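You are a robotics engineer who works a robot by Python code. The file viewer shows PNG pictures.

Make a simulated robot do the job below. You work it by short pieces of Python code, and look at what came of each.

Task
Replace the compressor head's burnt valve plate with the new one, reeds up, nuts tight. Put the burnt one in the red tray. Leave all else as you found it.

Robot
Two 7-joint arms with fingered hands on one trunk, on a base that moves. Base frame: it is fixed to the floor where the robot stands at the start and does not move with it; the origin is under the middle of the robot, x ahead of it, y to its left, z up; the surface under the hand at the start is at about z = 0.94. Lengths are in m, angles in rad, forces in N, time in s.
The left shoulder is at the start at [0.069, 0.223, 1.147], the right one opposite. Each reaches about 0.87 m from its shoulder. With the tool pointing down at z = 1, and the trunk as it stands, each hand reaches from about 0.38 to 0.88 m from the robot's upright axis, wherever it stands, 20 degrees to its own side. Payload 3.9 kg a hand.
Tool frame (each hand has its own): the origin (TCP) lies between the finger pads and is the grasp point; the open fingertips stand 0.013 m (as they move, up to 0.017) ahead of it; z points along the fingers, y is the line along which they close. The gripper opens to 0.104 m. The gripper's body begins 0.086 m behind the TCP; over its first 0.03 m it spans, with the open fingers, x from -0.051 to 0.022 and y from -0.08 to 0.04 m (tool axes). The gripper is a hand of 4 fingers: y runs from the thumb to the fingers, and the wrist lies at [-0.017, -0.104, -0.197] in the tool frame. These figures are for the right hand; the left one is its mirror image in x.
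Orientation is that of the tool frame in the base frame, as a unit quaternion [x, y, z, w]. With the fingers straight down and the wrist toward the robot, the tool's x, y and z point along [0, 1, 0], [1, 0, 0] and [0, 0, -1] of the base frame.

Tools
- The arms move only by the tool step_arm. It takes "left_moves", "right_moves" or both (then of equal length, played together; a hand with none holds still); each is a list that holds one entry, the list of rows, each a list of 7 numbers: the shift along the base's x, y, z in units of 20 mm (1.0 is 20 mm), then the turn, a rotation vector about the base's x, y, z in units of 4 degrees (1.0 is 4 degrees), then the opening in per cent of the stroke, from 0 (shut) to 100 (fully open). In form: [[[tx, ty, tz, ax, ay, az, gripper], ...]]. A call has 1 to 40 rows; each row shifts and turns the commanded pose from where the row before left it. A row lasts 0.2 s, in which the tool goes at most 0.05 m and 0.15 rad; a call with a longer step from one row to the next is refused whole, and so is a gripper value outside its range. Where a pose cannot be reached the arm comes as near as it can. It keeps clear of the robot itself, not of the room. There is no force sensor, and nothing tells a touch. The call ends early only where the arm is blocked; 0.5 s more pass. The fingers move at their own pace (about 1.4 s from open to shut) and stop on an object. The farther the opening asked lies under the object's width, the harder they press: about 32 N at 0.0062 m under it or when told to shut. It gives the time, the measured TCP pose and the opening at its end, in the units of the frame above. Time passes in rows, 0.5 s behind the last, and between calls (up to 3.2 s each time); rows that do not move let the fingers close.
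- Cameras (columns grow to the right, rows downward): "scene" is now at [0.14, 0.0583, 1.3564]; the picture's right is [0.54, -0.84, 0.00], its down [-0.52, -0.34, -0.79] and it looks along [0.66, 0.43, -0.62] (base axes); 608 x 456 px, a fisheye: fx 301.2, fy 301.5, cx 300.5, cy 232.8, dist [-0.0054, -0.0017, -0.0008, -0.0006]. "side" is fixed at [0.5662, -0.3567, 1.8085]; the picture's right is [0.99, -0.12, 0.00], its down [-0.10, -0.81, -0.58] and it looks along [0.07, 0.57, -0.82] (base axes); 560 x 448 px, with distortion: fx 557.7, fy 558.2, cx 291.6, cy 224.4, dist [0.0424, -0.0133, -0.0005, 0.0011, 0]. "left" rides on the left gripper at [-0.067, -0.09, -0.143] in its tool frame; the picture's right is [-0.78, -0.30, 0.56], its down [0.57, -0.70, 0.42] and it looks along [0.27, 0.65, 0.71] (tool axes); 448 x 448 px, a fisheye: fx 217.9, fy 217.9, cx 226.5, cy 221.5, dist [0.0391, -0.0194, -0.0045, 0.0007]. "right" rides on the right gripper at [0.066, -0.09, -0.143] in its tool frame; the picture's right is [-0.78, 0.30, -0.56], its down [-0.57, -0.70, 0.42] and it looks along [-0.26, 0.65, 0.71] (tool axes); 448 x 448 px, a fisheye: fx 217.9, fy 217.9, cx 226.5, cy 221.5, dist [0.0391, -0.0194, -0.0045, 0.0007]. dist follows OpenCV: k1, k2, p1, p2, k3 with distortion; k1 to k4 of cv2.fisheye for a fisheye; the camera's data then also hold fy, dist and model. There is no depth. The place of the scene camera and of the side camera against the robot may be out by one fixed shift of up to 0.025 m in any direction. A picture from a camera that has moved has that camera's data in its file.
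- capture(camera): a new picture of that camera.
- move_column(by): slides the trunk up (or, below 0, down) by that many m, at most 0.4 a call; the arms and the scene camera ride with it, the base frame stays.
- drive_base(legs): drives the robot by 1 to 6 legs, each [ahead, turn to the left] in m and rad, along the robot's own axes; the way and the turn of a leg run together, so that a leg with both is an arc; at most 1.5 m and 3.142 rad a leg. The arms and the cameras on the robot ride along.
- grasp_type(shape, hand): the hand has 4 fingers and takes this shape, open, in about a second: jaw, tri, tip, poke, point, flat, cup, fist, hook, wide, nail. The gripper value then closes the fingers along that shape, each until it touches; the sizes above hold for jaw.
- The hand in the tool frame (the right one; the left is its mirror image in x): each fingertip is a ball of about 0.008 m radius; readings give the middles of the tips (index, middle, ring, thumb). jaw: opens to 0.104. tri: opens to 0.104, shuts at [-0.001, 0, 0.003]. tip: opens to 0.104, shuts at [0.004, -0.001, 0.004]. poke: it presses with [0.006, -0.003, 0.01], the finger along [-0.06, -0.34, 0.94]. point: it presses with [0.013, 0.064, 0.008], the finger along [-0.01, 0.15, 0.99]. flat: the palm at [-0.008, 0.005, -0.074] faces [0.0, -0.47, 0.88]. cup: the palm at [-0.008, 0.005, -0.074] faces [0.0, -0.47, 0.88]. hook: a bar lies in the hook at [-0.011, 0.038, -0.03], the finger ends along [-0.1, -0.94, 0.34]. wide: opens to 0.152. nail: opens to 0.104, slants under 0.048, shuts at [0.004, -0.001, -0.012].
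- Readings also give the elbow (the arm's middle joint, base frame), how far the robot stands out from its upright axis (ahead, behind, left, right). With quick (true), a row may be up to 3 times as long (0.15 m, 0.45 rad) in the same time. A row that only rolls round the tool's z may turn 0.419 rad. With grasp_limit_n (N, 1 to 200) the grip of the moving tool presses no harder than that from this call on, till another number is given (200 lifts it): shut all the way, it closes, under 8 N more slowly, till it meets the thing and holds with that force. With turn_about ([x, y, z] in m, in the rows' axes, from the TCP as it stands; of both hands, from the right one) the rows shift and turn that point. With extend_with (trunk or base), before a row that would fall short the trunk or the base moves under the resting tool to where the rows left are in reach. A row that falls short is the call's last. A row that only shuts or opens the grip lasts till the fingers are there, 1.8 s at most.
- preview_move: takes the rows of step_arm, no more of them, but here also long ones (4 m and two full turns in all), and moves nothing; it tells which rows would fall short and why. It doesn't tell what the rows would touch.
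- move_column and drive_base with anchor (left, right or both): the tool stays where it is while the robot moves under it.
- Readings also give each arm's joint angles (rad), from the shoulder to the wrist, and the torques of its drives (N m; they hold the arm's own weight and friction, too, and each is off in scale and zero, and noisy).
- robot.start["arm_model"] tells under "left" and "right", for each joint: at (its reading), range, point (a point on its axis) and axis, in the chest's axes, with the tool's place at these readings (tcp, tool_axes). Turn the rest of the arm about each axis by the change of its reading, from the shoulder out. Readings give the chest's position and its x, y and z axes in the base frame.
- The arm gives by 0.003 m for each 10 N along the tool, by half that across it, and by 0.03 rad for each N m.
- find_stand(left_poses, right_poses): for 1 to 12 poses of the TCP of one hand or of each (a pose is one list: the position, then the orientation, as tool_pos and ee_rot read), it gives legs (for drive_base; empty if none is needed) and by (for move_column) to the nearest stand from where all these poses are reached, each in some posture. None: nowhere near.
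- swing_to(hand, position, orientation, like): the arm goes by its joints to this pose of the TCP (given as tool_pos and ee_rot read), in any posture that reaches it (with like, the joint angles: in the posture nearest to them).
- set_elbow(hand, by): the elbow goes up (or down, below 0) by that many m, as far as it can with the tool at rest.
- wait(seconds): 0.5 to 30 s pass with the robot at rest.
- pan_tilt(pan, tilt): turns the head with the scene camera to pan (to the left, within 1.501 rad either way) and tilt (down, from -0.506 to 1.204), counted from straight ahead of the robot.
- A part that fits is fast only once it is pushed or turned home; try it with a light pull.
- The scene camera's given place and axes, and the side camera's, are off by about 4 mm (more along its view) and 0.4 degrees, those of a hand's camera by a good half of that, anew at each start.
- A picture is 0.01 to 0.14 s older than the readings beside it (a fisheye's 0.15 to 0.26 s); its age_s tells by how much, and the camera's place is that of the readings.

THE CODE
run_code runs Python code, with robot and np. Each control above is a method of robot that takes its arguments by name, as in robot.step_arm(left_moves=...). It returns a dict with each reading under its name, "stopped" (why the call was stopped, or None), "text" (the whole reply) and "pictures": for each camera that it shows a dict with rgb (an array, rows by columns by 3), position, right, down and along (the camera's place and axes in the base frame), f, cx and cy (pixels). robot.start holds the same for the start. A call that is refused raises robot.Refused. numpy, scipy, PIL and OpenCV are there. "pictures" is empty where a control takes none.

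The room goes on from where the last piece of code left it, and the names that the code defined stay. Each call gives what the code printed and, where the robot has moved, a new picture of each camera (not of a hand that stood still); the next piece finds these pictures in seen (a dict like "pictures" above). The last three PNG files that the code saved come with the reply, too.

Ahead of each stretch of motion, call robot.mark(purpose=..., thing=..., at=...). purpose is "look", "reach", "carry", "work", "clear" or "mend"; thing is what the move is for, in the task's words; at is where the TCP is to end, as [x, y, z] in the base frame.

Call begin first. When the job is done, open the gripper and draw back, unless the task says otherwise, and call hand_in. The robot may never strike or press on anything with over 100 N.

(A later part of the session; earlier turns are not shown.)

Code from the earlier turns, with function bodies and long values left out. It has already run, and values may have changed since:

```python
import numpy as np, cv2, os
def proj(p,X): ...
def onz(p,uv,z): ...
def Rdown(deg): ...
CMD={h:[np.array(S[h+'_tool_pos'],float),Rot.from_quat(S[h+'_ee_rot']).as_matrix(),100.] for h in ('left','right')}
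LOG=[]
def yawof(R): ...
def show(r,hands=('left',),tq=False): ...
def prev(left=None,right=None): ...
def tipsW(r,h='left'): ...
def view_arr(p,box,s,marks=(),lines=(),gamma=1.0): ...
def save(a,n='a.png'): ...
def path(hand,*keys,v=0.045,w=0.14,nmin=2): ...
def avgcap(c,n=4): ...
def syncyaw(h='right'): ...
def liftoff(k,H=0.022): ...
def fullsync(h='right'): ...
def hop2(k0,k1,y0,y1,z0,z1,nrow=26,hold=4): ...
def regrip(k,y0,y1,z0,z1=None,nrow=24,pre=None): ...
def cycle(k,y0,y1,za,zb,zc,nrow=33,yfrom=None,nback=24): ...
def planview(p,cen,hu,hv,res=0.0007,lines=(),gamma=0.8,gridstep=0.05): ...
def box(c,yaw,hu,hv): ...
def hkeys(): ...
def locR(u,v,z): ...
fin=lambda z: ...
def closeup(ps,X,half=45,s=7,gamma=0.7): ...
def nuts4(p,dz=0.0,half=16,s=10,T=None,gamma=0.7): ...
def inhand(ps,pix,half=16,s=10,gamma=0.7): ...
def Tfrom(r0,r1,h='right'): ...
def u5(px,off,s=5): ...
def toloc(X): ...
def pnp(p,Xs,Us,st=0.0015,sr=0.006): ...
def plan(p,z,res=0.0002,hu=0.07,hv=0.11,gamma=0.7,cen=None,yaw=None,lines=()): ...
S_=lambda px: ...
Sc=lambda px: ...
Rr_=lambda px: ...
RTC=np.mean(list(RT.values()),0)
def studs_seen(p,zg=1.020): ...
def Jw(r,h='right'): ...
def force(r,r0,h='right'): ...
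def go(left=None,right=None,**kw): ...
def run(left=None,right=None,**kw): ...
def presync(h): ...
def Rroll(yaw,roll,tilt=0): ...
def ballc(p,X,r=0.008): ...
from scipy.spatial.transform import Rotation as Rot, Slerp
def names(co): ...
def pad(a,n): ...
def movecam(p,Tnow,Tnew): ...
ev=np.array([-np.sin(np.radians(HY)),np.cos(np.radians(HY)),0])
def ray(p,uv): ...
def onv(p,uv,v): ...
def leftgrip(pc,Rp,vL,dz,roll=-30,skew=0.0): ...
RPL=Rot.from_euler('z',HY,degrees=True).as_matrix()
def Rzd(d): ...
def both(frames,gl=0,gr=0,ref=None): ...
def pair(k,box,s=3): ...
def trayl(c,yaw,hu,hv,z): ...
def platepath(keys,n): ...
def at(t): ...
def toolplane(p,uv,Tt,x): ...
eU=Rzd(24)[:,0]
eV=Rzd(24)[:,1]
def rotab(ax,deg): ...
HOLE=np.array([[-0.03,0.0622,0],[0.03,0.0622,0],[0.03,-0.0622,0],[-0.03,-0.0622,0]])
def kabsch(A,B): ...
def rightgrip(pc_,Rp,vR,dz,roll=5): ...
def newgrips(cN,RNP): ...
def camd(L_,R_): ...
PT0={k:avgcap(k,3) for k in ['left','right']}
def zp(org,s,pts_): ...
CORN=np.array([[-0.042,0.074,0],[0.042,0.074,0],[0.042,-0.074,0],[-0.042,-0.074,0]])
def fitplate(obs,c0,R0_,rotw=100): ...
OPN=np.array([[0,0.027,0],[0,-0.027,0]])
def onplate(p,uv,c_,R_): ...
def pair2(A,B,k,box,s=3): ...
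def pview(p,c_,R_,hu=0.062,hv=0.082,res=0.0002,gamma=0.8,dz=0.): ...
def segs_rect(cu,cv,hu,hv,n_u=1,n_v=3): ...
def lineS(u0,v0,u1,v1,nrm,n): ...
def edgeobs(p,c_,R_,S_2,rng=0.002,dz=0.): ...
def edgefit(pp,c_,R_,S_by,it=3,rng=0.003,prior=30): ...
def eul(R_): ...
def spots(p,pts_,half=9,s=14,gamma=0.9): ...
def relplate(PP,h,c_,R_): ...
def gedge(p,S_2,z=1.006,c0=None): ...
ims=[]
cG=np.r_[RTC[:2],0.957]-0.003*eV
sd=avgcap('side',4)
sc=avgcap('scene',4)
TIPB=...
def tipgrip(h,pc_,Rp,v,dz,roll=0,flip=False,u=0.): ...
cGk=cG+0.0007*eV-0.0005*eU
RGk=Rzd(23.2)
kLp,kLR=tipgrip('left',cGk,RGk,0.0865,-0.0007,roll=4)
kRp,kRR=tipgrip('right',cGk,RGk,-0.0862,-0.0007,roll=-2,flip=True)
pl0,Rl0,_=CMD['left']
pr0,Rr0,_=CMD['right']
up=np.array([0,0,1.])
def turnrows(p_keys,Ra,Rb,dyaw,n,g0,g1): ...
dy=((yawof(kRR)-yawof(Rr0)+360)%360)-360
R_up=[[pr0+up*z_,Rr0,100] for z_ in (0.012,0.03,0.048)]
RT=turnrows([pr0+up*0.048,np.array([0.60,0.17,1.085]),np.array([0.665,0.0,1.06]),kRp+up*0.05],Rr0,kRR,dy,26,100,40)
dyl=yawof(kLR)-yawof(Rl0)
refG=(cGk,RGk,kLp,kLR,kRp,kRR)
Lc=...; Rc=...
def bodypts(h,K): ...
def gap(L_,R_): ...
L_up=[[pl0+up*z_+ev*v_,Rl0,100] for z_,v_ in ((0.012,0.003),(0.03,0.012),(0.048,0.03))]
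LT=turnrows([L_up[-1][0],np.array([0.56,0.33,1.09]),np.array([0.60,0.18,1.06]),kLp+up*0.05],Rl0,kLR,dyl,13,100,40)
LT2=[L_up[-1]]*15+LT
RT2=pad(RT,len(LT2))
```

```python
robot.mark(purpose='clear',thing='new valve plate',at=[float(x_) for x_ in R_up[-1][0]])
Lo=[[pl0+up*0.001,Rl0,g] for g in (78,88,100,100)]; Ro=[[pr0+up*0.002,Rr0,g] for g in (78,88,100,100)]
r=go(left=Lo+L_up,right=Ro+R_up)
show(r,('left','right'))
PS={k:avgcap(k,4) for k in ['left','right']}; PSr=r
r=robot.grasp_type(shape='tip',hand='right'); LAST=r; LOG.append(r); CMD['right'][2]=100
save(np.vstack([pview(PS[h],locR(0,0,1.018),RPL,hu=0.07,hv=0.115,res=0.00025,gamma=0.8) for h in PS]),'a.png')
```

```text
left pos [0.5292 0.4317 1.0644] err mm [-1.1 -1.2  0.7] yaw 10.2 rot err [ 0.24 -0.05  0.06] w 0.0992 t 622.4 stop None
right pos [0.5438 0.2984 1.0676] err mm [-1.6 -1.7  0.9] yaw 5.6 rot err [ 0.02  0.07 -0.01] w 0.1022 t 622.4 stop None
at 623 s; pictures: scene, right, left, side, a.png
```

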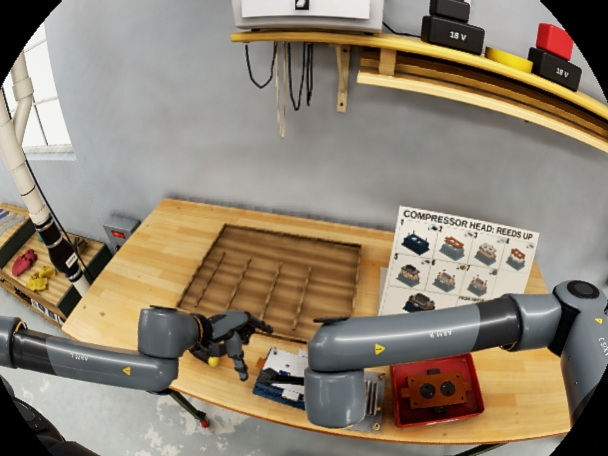

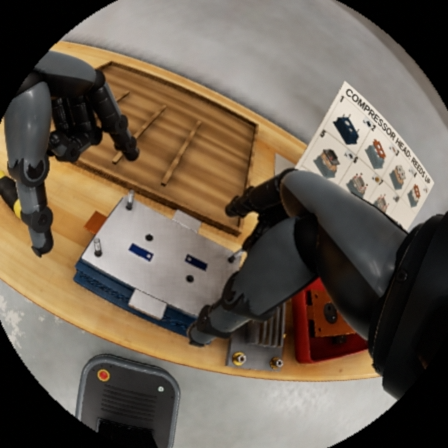

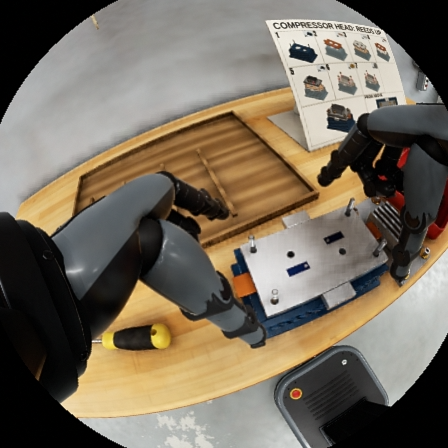

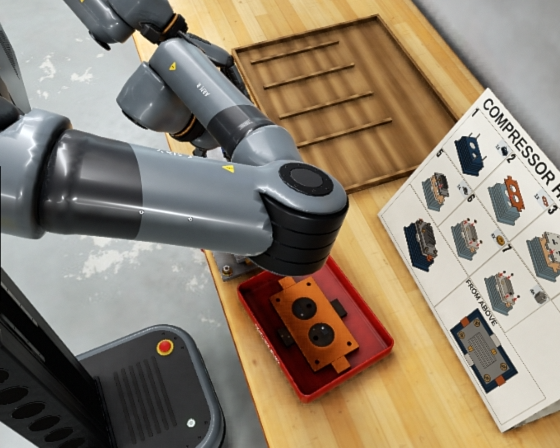

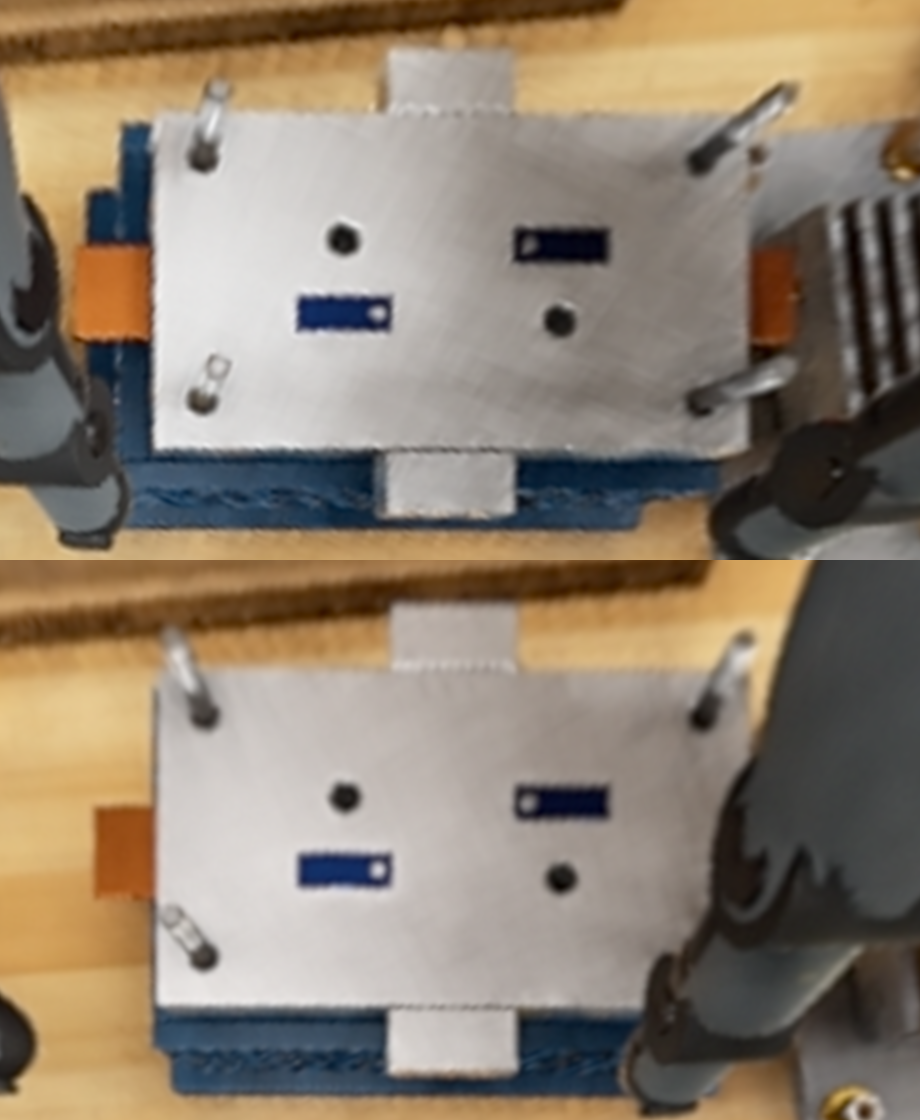

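```python
robot.mark(purpose='reach',thing='upper gasket (on the burnt plate)',at=[float(x_) for x_ in kRp])
r=go(left=LT2,right=RT2)
show(r,('left','right')); print(r['left_fingertips'],r['right_fingertips'])
PG={k:avgcap(k,6) for k in ['left','right']}; PGr=r
save(np.vstack([pview(PG[h],cGk,RGk,hu=0.07,hv=0.125,res=0.00025,gamma=0.8) for h in PG]),'a.png')
```

```text
left pos [0.6142 0.1119 1.0095] err mm [-0.9 -0.5 -0.1] yaw 34.4 rot err [ 0.09  0.04 -0.09] w 0.0415 t 629.4 stop None
right pos [ 0.6828 -0.0466  1.0102] err mm [-1.  -0.9  1.1] yaw -168.2 rot err [-0.18 -0.03  0.13] w 0.0403 t 629.4 stop None
[[-0.0086, 0.0261, 0.0041], [0.0109, -0.0032, -0.0464], [0.0301, -0.0073, -0.054], [-0.0013, -0.0305, 0.0034]] [[0.0095, 0.0281, 0.0052], [-0.0113, -0.0034, -0.0457], [-0.0303, -0.0067, -0.0537], [-0.0003, -0.0301, 0.0031]]
at 629 s; pictures: scene, right, left, side, a.png
```

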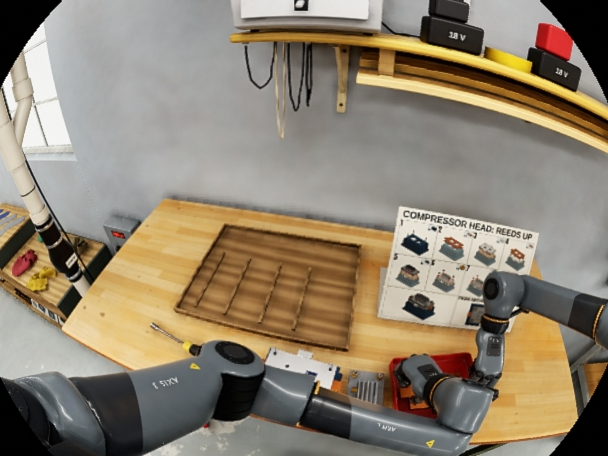

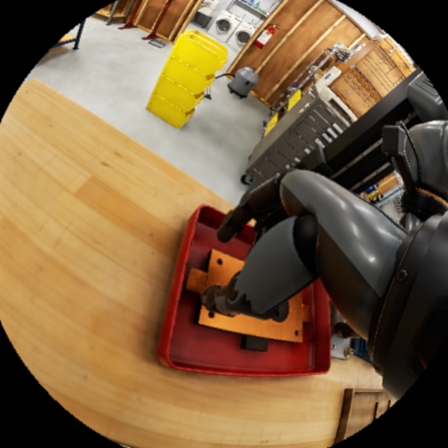

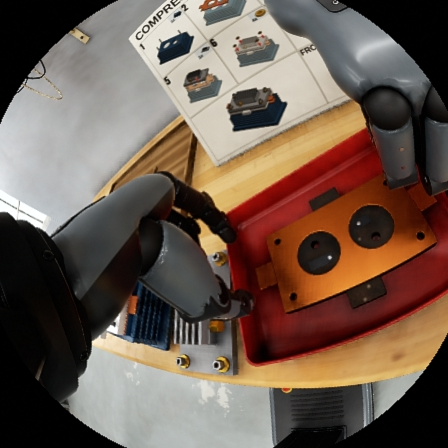

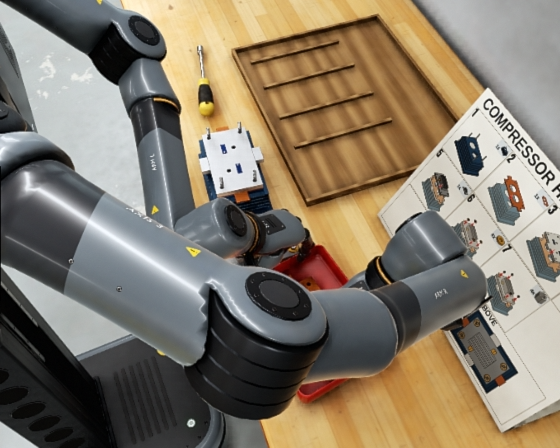

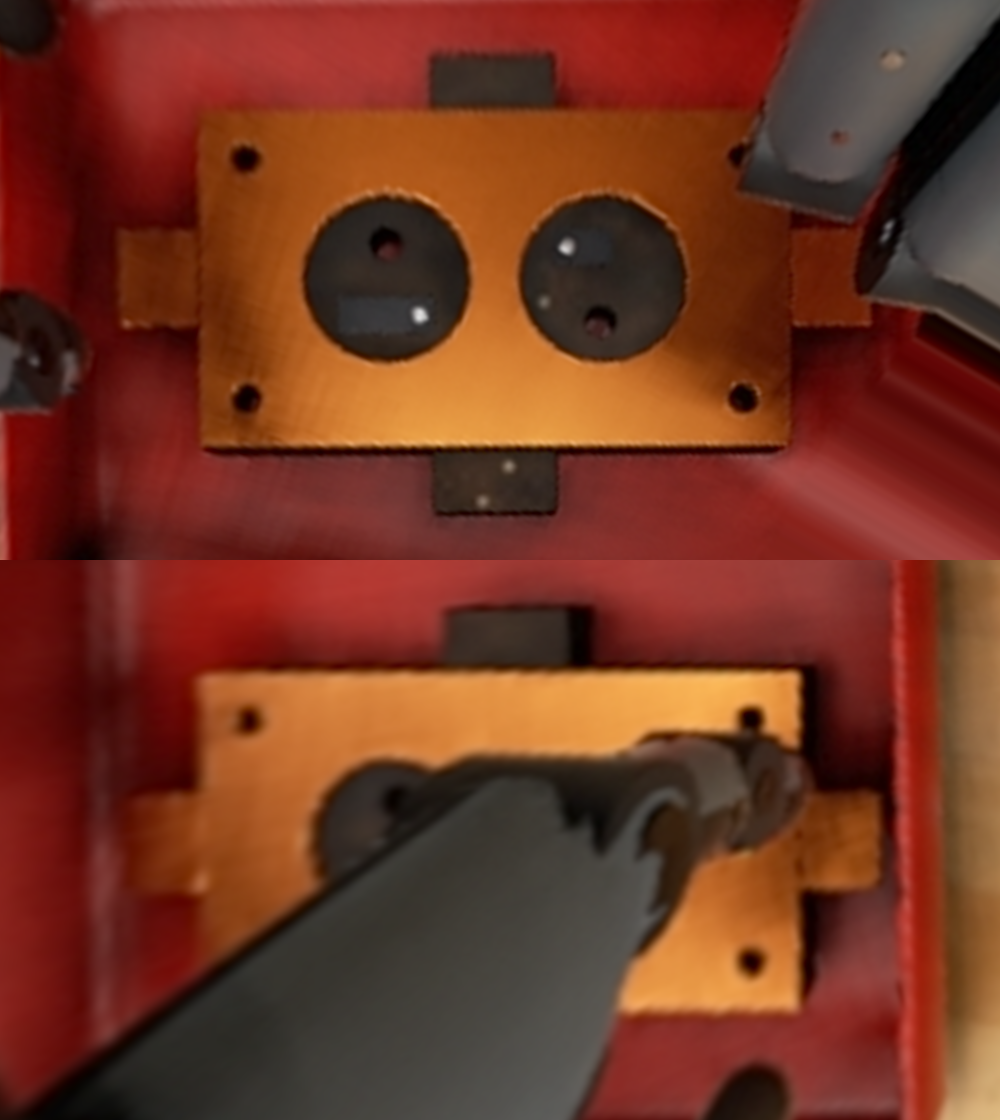

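```python
def pv2px(p,c_,R_,hu,hv,res,pts_):
    pts_=np.array(pts_,float); X=c_+(hu-pts_[:,1:2]*res)*R_[:,0]+(hv-pts_[:,0:1]*res)*R_[:,1]; return proj(p,X)
TAB=np.array([[-0.0122,0.094,0],[0.0122,0.094,0],[0.0122,-0.094,0],[-0.0122,-0.094,0]])
uL=pv2px(PG['left'],cGk,RGk,0.07,0.125,0.00025,[(246,398),(245,158),(743,398),(201,446),(200,112),(790,446),(387,278),(603,277)])
uR=pv2px(PG['right'],cGk,RGk,0.07,0.125,0.00025,[(248,160),(750,158),(751,401),(200,113),(800,110),(802,452),(881,231),(881,330)])
FG={}
for h,M_,U_ in [('left',np.vstack([HOLE[[0,1,3]],CORN[[0,1,3]],OPN]),uL),('right',np.vstack([HOLE[[1,2,3]],CORN[[1,2,3]],TAB[[2,3]]]),uR)]:
    c_,R_,e_=fitplate([(PG[h],M_,U_)],cGk,RGk,rotw=600); FG[h]=(c_,R_)
    print(h,np.round(c_,4),np.round((c_-cGk)@RGk*1000,1),eul(R_),np.abs(e_).max())
# right wall's inner top edge in the right camera
for z in [0.976,0.978,0.980]:
    X=onz(PG['right'],pv2px(PG['right'],cGk,RGk,0.07,0.125,0.00025,[(897,280)])[0],z); print(z,np.round((X-FG['right'][0])@RGk*1000,1))
print(np.round((tipsW(PGr,'right')-FG['right'][0])@FG['right'][1]*1000,1)); print(np.round((tipsW(PGr,'left')-FG['left'][0])@FG['left'][1]*1000,1))
```

```text
left [0.6512 0.0308 0.956 ] [ 0.7  1.3 -0.5] [23.23 -0.01 -0.01] 0.35
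right [0.6527 0.0277 0.9591] [ 0.8 -2.1  2.6] [23.29 -0.01 -0.  ] 0.38
0.976 [   7.  -103.2   16.9]
0.978 [   7.8 -103.9   18.9]
0.98 [   8.6 -104.5   20.9]
[[-31.3 -84.1  46.8]
 [  5.  -68.   96.2]
 [ 12.2 -49.8 103.3]
 [ 27.7 -86.   47.4]]
[[ 25.3  86.1  49.8]
 [ -8.5  95.8 100.3]
 [-16.4 113.3 109. ]
 [-31.6  82.2  48.8]]
at 629 s; pictures: none, as the robot has not moved
```

```python
RGk=Rzd(23.25)
kLp,kLR=tipgrip('left',FG['left'][0],RGk,0.0865,-0.0002,roll=4)
kRp,kRR=tipgrip('right',FG['right'][0]-up*0.0005,RGk,-0.0863,-0.0002,roll=-2,flip=True)
kLc=kLp+np.array([0.0009,0.0005,0.0])+0.0015*eU; kRc=kRp+np.array([0.001,0.0009,-0.0008])
Ls=path('left',[kLc+up*0.025,kLR,38],[kLc,kLR,36],v=0.014,w=0.05); Rs=path('right',[kRc+up*0.025,kRR,38],[kRc,kRR,36],v=0.014,w=0.05)
n_=max(len(Ls),len(Rs)); r=go(left=pad(Ls,n_),right=pad(Rs,n_))
show(r,('left','right'))
for h in FG: print(h,np.round((tipsW(r,h)-FG[h][0])@FG[h][1]*1000,1)[[0,3]].tolist())
PG1={k:avgcap(k,4) for k in ['left','right']}; PG1r=r
save(view_arr(PG1['left'],(170,120,448,370),3,gamma=0.7),'a.png'); save(view_arr(PG1['right'],(140,170,340,370),5,gamma=0.7),'b.png')
```

```text
left pos [0.615  0.1129 0.9595] err mm [-2.4 -2.  -0.1] yaw 34.4 rot err [ 0.09  0.3  -0.13] w 0.0368 t 630.9 stop None
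right pos [ 0.6867 -0.0474  0.9603] err mm [ 0.2 -0.9 -0.7] yaw -168.0 rot err [-0.18 -0.03  0.24] w 0.0367 t 630.9 stop None
left [[26.2, 87.1, -1.2], [-28.0, 84.8, -0.2]]
right [[-25.2, -86.6, -2.0], [29.5, -87.4, -2.2]]
at 631 s; pictures: scene, right, left, side, a.png, b.png
```

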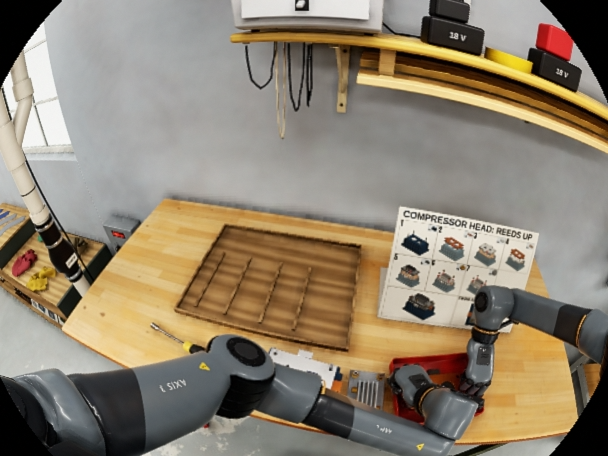

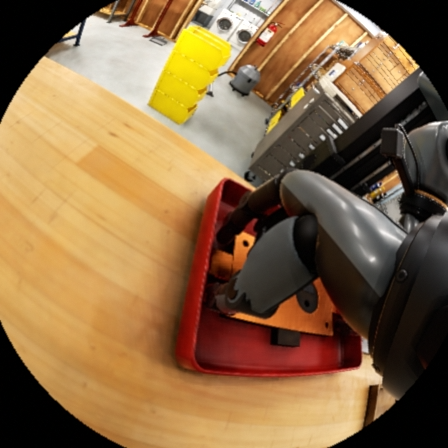

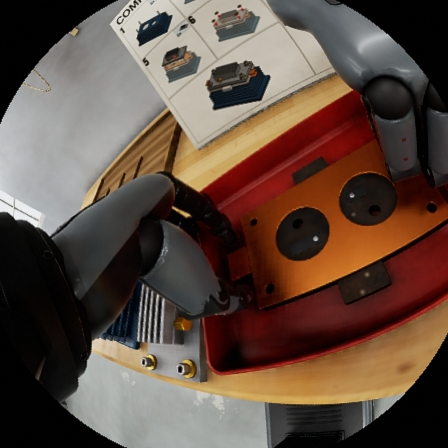

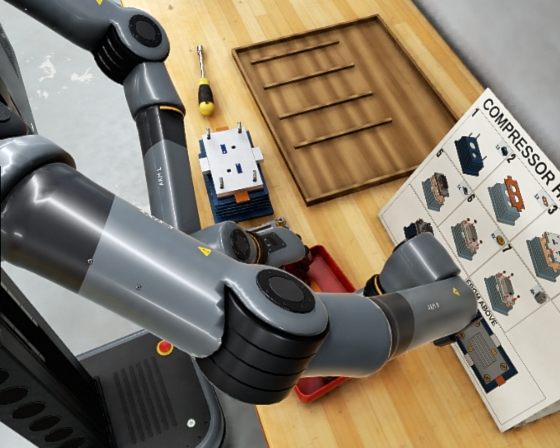

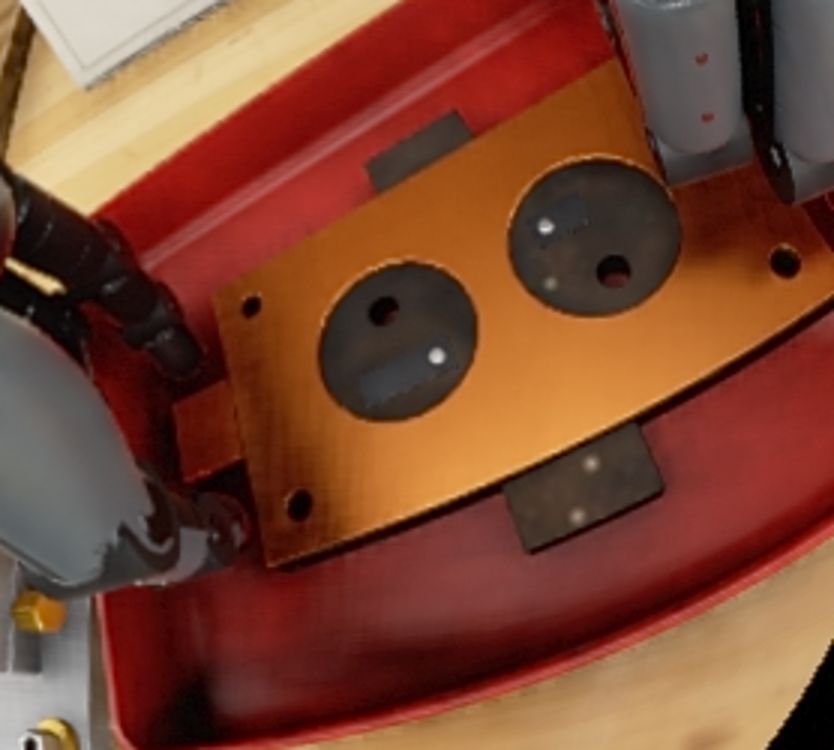

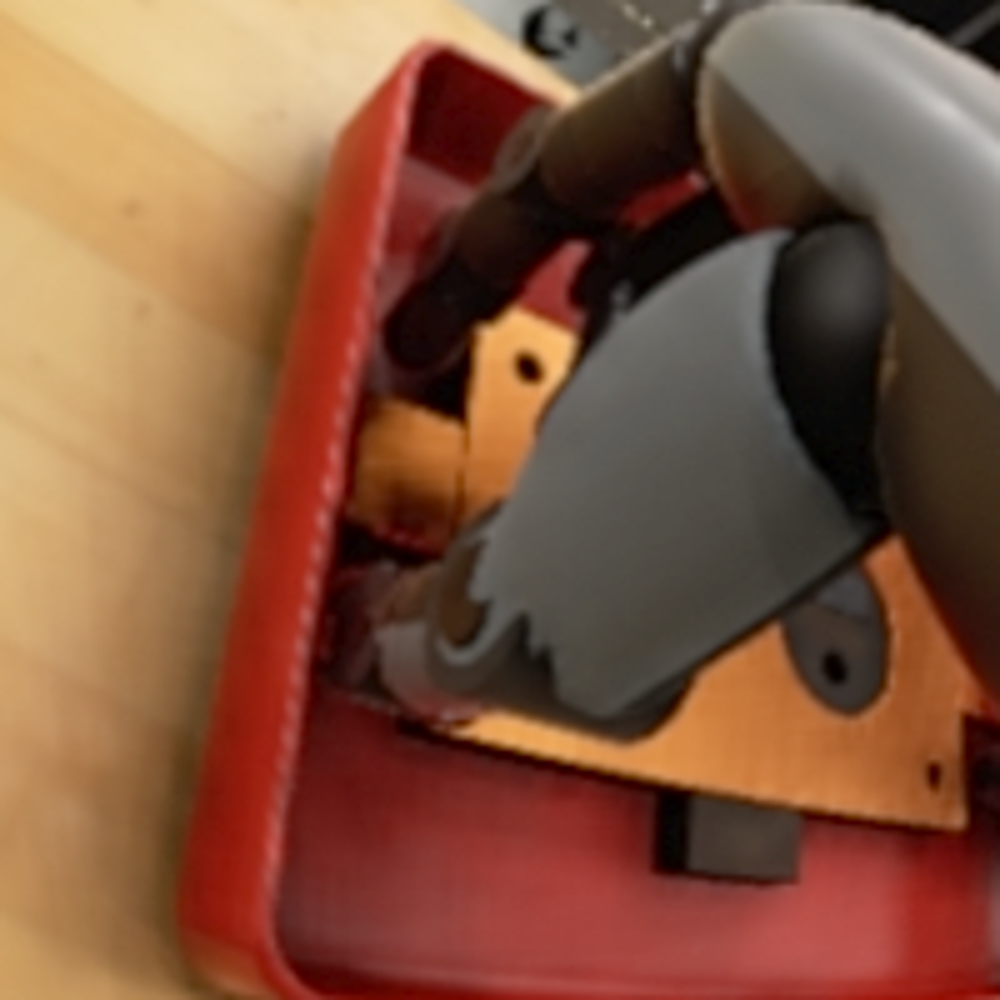

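```python
print(LAST['clock'], np.round(CMD['left'][0],4), np.round(CMD['right'][0],4), CMD['left'][2], CMD['right'][2])
kLc=CMD['left'][0]+0.001*eU+0.0003*eV; kRc=CMD['right'][0]-0.0018*eU+up*0.0012+0.0005*eV
r=go(left=[[kLc,kLR,31],[kLc,kLR,0],[kLc,kLR,0]],right=[[kRc,kRR,31],[kRc,kRR,0],[kRc,kRR,0]],grasp_limit_n=10)
show(r,('left','right')); GC0=r
for h in FG: print(h,np.round((tipsW(r,h)-FG[h][0])@FG[h][1]*1000,1)[[0,3]].tolist())
PG2={k:avgcap(k,4) for k in ['left','right']}
save(np.hstack([np.array(view_arr(PP['left'],(190,130,448,340),3,gamma=0.6)) for PP in (PG1,PG2)]),'a.png'); save(np.hstack([np.array(view_arr(PP['right'],(180,190,300,340),6,gamma=0.5)) for PP in (PG1,PG2)]),'b.png')
```

```text
630.9 [0.6174 0.1149 0.9596] [ 0.6865 -0.0465  0.961 ] 36.0 36.0
left pos [0.6164 0.1143 0.9587] err mm [-1.8 -1.3 -0.9] yaw 34.3 rot err [ 0.08  0.05 -0.24] w 0.02 t 633.4 stop None
right pos [ 0.6841 -0.0473  0.9648] err mm [-0.5 -0.6  2.6] yaw -168.1 rot err [-0.24 -0.28  0.16] w 0.0151 t 633.4 stop None
left [[17.6, 85.5, -1.5], [-18.0, 87.6, -1.3]]
right [[-12.6, -87.6, 3.6], [9.8, -84.3, 4.9]]
at 633 s; pictures: scene, right, left, side, a.png, b.png
```

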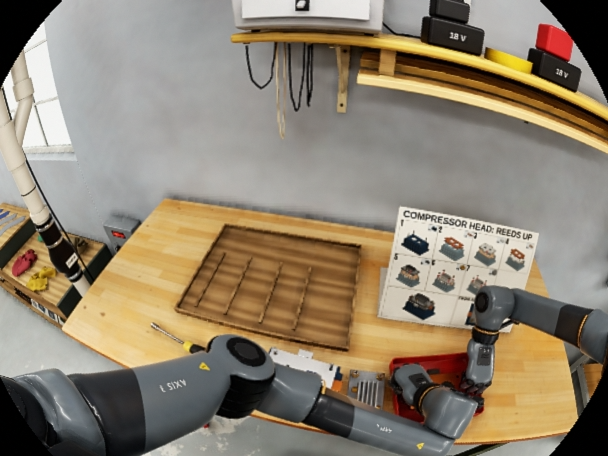

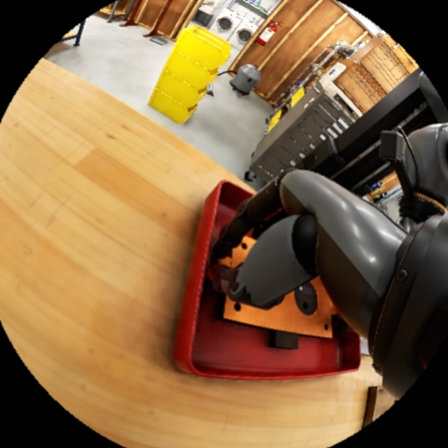

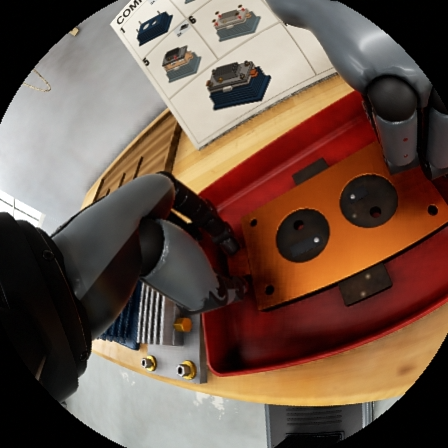

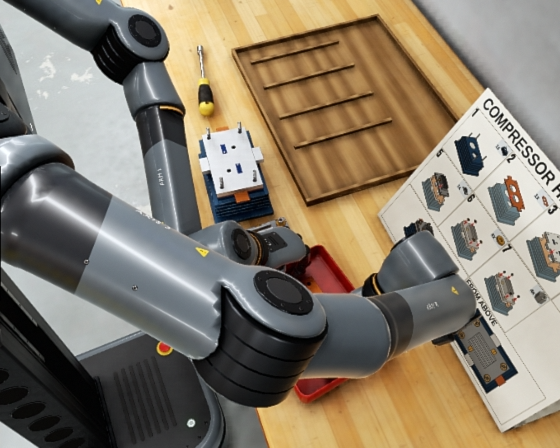

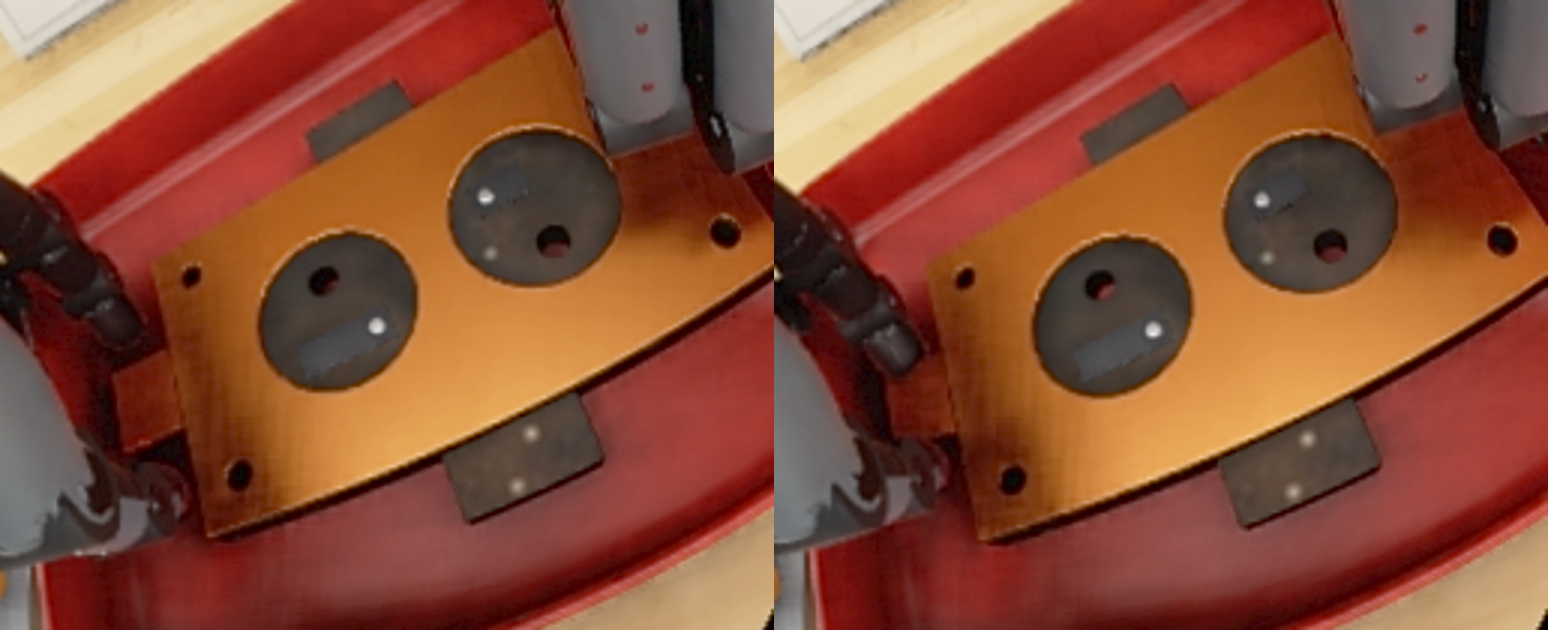

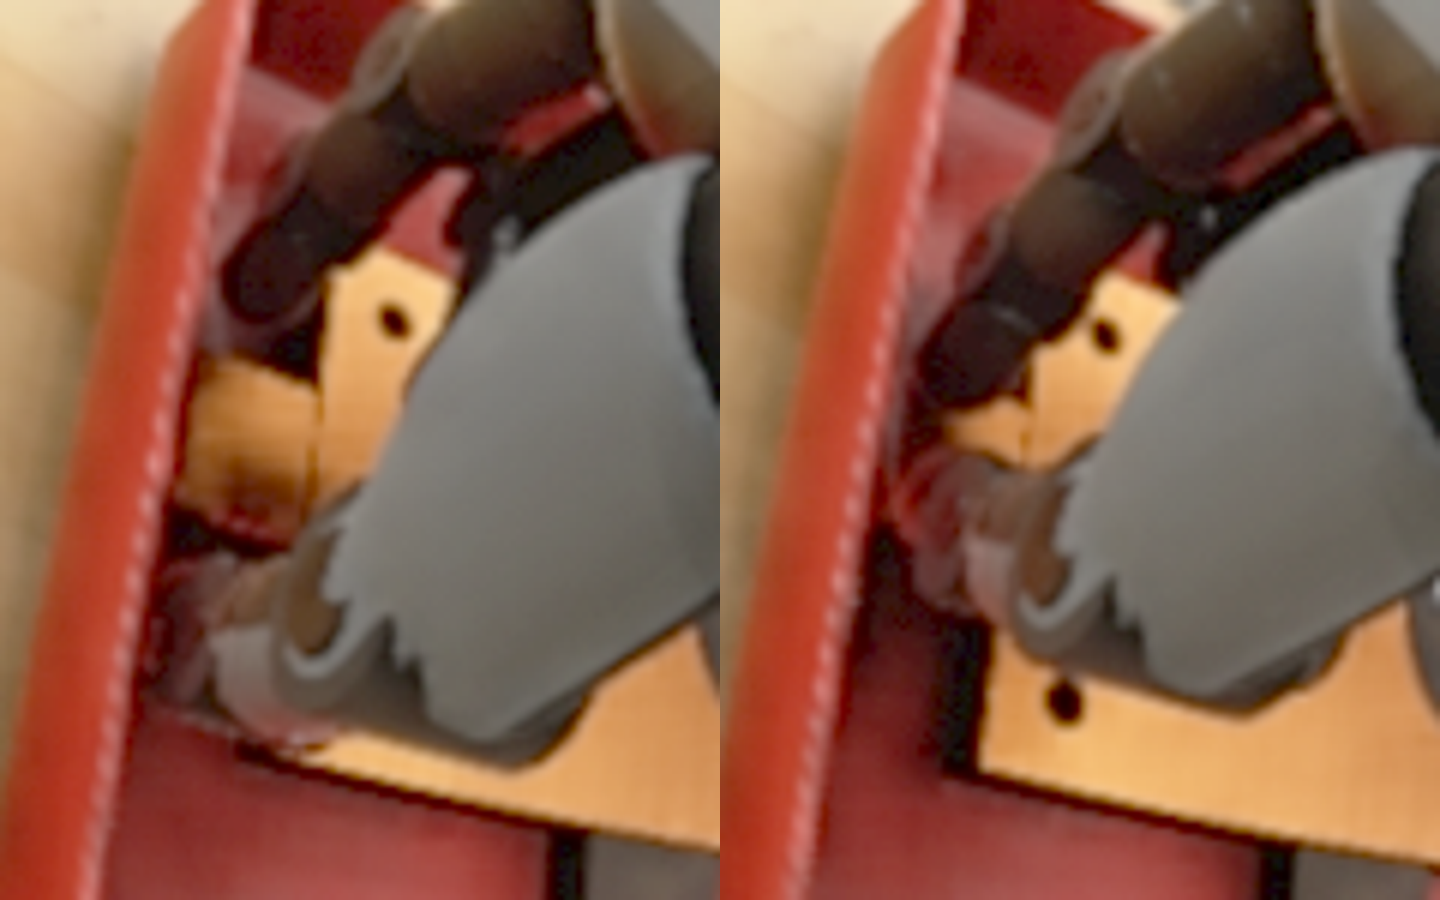

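```python
robot.mark(purpose='mend',thing='upper gasket (right end tab)',at=[float(kRc[0]),float(kRc[1]),0.9585])
kRc0=kRc.copy(); kRc=kRc0.copy(); kRc[2]=0.9585; kRc=kRc+0.0004*eU
r=go(right=[[kRc0+up*0.002,kRR,36],[kRc0+up*0.001,kRR,36],[kRc,kRR,36],[kRc,kRR,36]])
show(r,('left','right'))
cR_=FG['right'][0].copy(); cR_[2]=0.9568
print(np.round((tipsW(r,'right')-cR_)@RGk*1000,1)[[0,3]].tolist())
PG3={k:avgcap(k,4) for k in ['left','right']}
save(np.hstack([np.array(view_arr(PP['right'],(180,190,300,340),6,gamma=0.5)) for PP in (PG1,PG3)]),'b.png')
```

```text
left pos [0.6174 0.1134 0.9601] err mm [-0.8 -2.2  0.5] yaw 34.3 rot err [ 0.08  0.05 -0.24] w 0.02 t 634.5 stop None
right pos [ 0.6839 -0.0475  0.9579] err mm [-1.1 -0.9 -0.6] yaw -168.0 rot err [-0.24 -0.28  0.25] w 0.0386 t 634.5 stop None
[[-29.1, -85.1, -2.4], [26.5, -86.9, -2.3]]
at 635 s; pictures: scene, right, side, b.png
```

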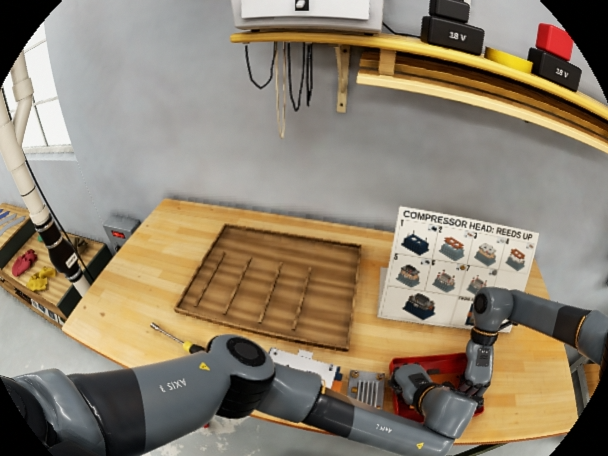

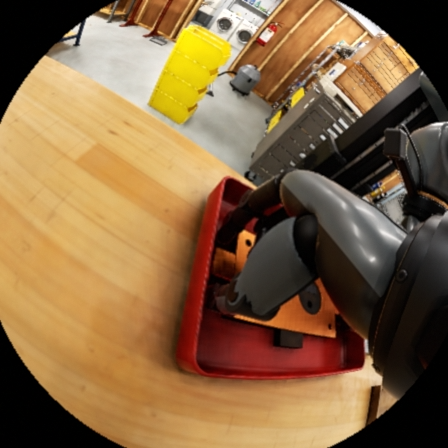

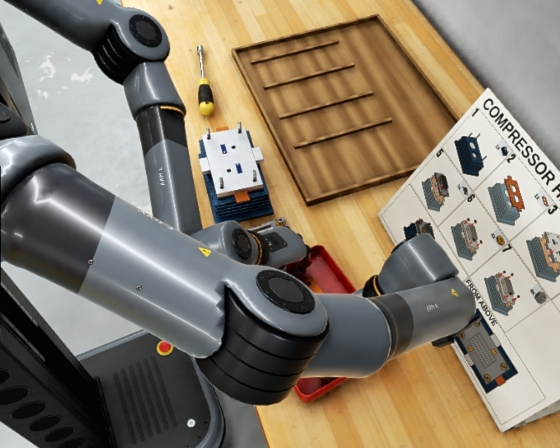

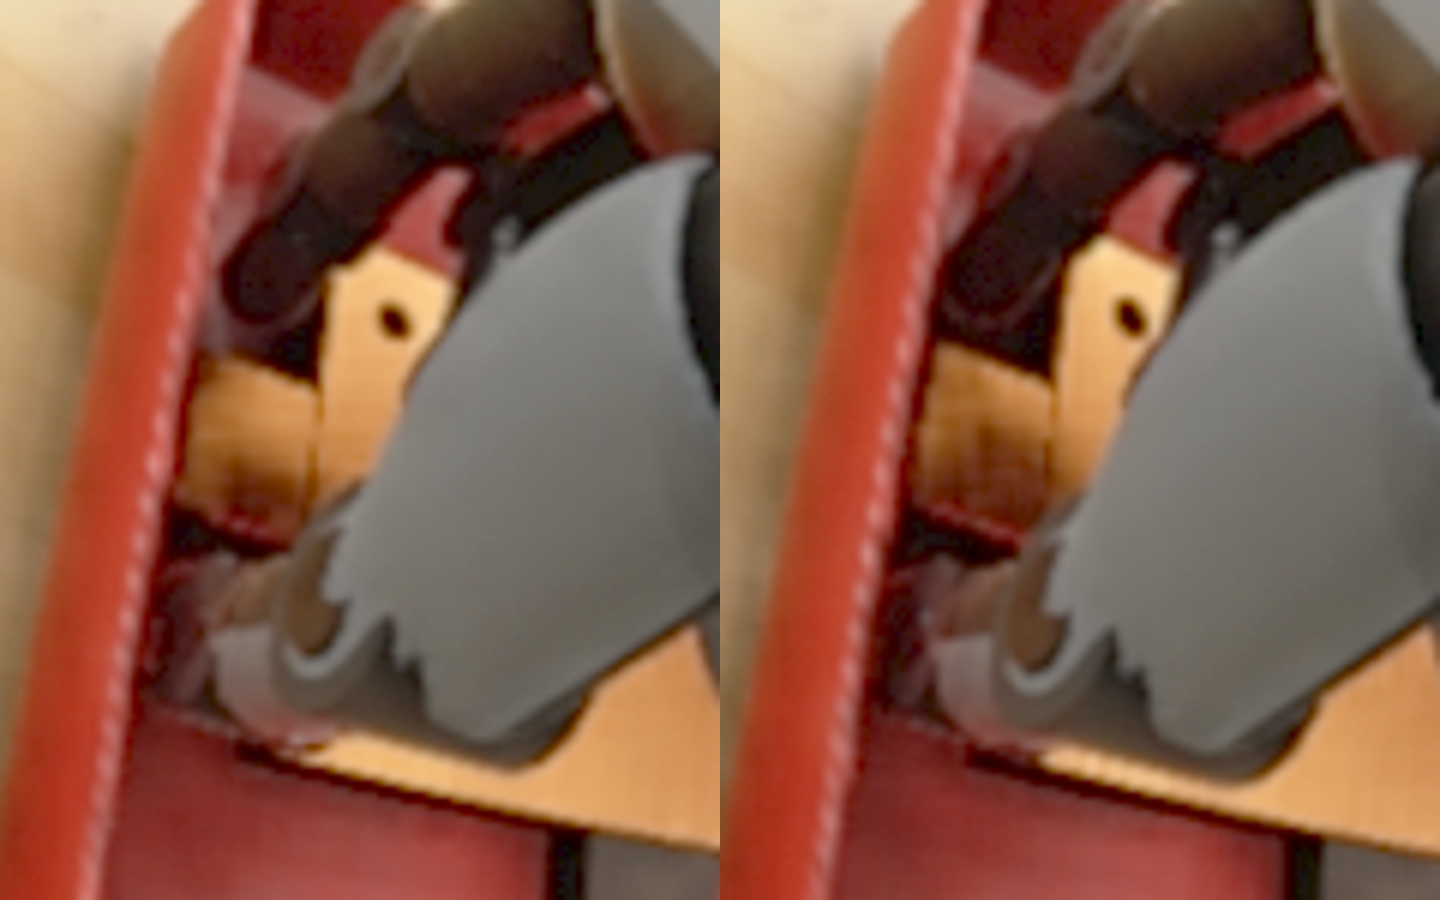

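```python
kRc=kRc-0.0004*eV
r=go(right=[[kRc,kRR,30],[kRc,kRR,0],[kRc,kRR,0]],grasp_limit_n=10)
show(r,('left','right')); GC0=r
print(np.round((tipsW(r,'right')-cR_)@RGk*1000,1)[[0,3]].tolist(), np.round((tipsW(r,'left')-FG['left'][0])@RGk*1000,1)[[0,3]].tolist())
PG4={k:avgcap(k,4) for k in ['left','right']}
save(np.hstack([np.array(view_arr(PP['right'],(180,190,300,340),6,gamma=0.5)) for PP in (PG3,PG4)]),'b.png')
```

```text
left pos [0.6173 0.1133 0.96  ] err mm [-0.9 -2.3  0.4] yaw 34.3 rot err [ 0.08  0.05 -0.24] w 0.0203 t 636.6 stop None
right pos [ 0.6844 -0.0473  0.9594] err mm [-0.7 -0.4  0.9] yaw -168.2 rot err [-0.24 -0.28  0.09] w 0.0208 t 636.6 stop None
[[-18.6, -86.3, -1.2], [17.5, -84.0, -0.8]] [[18.0, 84.2, -0.2], [-17.1, 85.7, 0.0]]
at 637 s; pictures: scene, right, side, b.png
```

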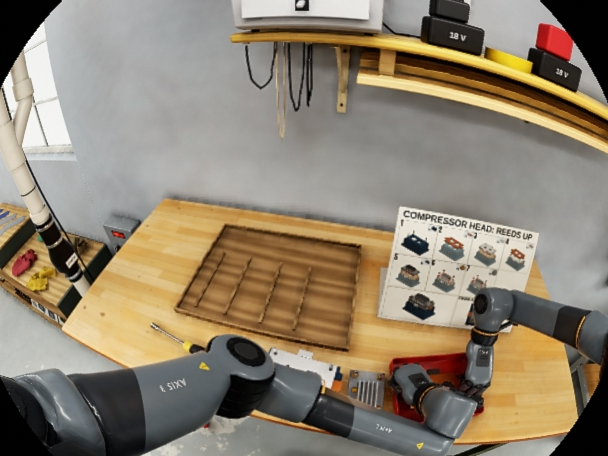

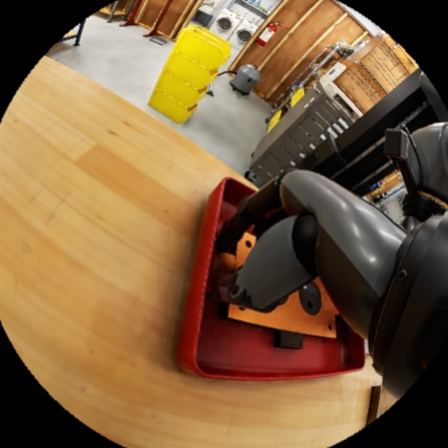

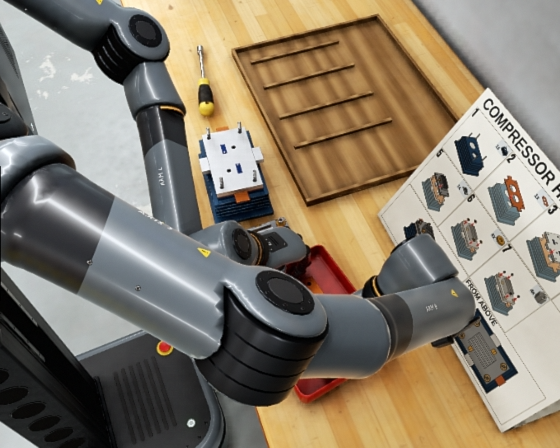

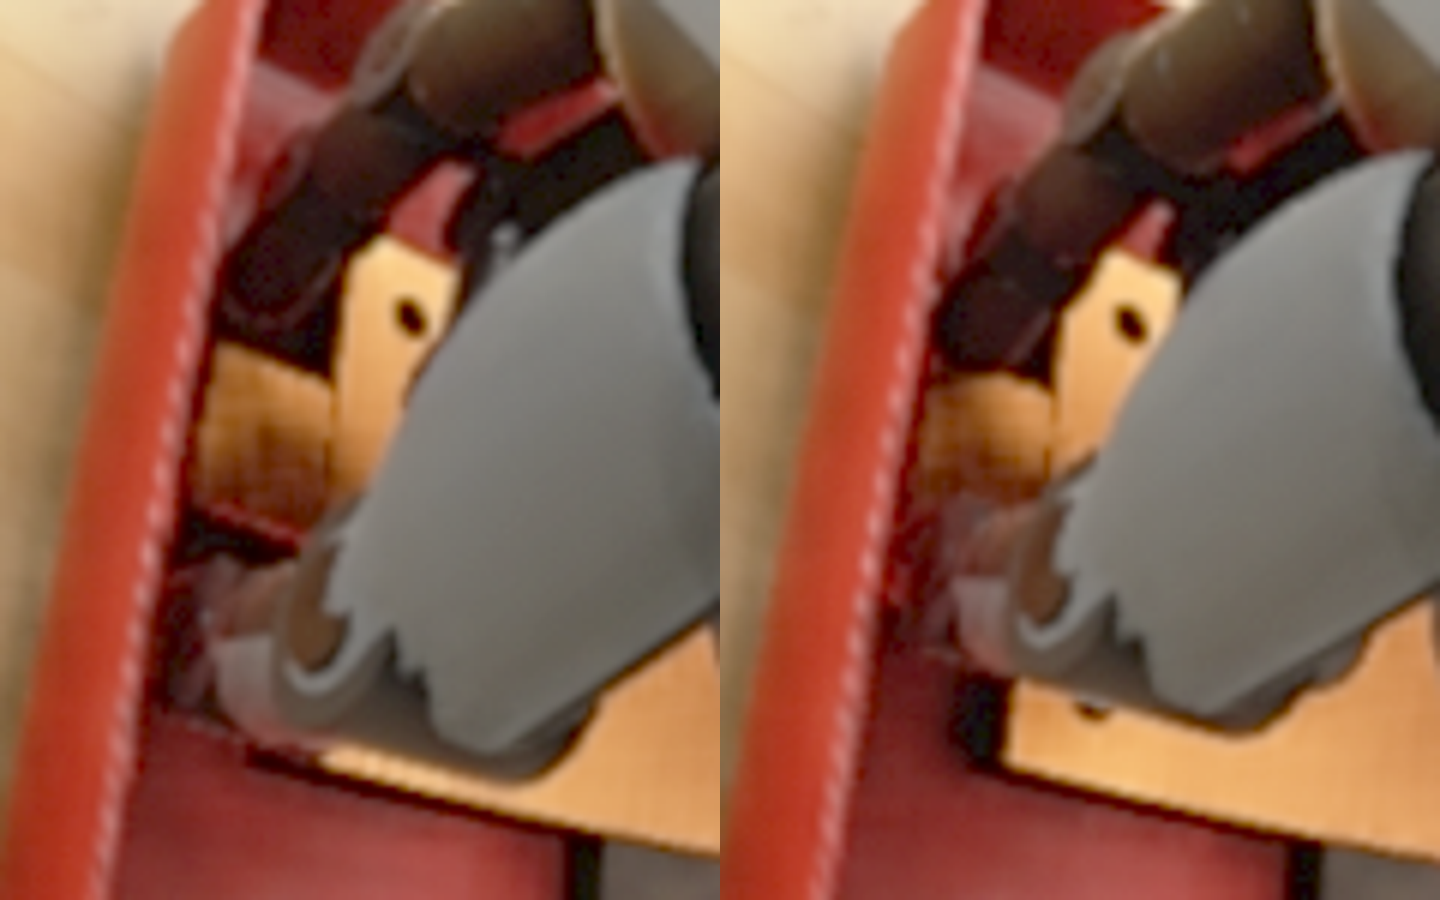

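```python
robot.mark(purpose='carry',thing='upper gasket',at=[0.557,0.254,1.028])
cGm=np.array([0.6518,0.0295,0.9563])
REFG=(cGm,RGk,CMD['left'][0].copy(),CMD['left'][1].copy(),CMD['right'][0].copy(),CMD['right'][1].copy())
Ls,Rs=both([(cGm+up*z_,RGk) for z_ in (0.002,0.005,0.009,0.013)],ref=REFG)
r=go(left=Ls,right=Rs)
show(r,('left','right')); GC1=r
print(r['left_fingertips'],r['right_fingertips'])
PG5={k:avgcap(k,4) for k in ['left','right']}
save(np.hstack([np.array(view_arr(PP['left'],(190,130,448,340),3,gamma=0.6)) for PP in (PG4,PG5)]),'a.png'); save(np.hstack([np.array(view_arr(PP['right'],(180,190,350,360),4,gamma=0.5)) for PP in (PG4,PG5)]),'b.png')
```

```text
left pos [0.617  0.1156 0.971 ] err mm [-1.2  0.  -1.6] yaw 34.3 rot err [ 0.04  0.2  -0.23] w 0.0197 t 637.8 stop None
right pos [ 0.6846 -0.048   0.9716] err mm [-0.5 -1.1  0.1] yaw -168.2 rot err [-0.24 -0.28  0.09] w 0.0207 t 637.8 stop None
[[-0.0084, 0.0152, 0.0042], [0.0112, -0.002, -0.0573], [0.0298, -0.0038, -0.0638], [-0.0001, -0.0189, 0.0032]] [[0.0082, 0.0167, 0.0044], [-0.011, -0.0022, -0.0571], [-0.0294, -0.004, -0.0646], [-0.0012, -0.0182, 0.0031]]
at 638 s; pictures: scene, right, left, side, a.png, b.png
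```

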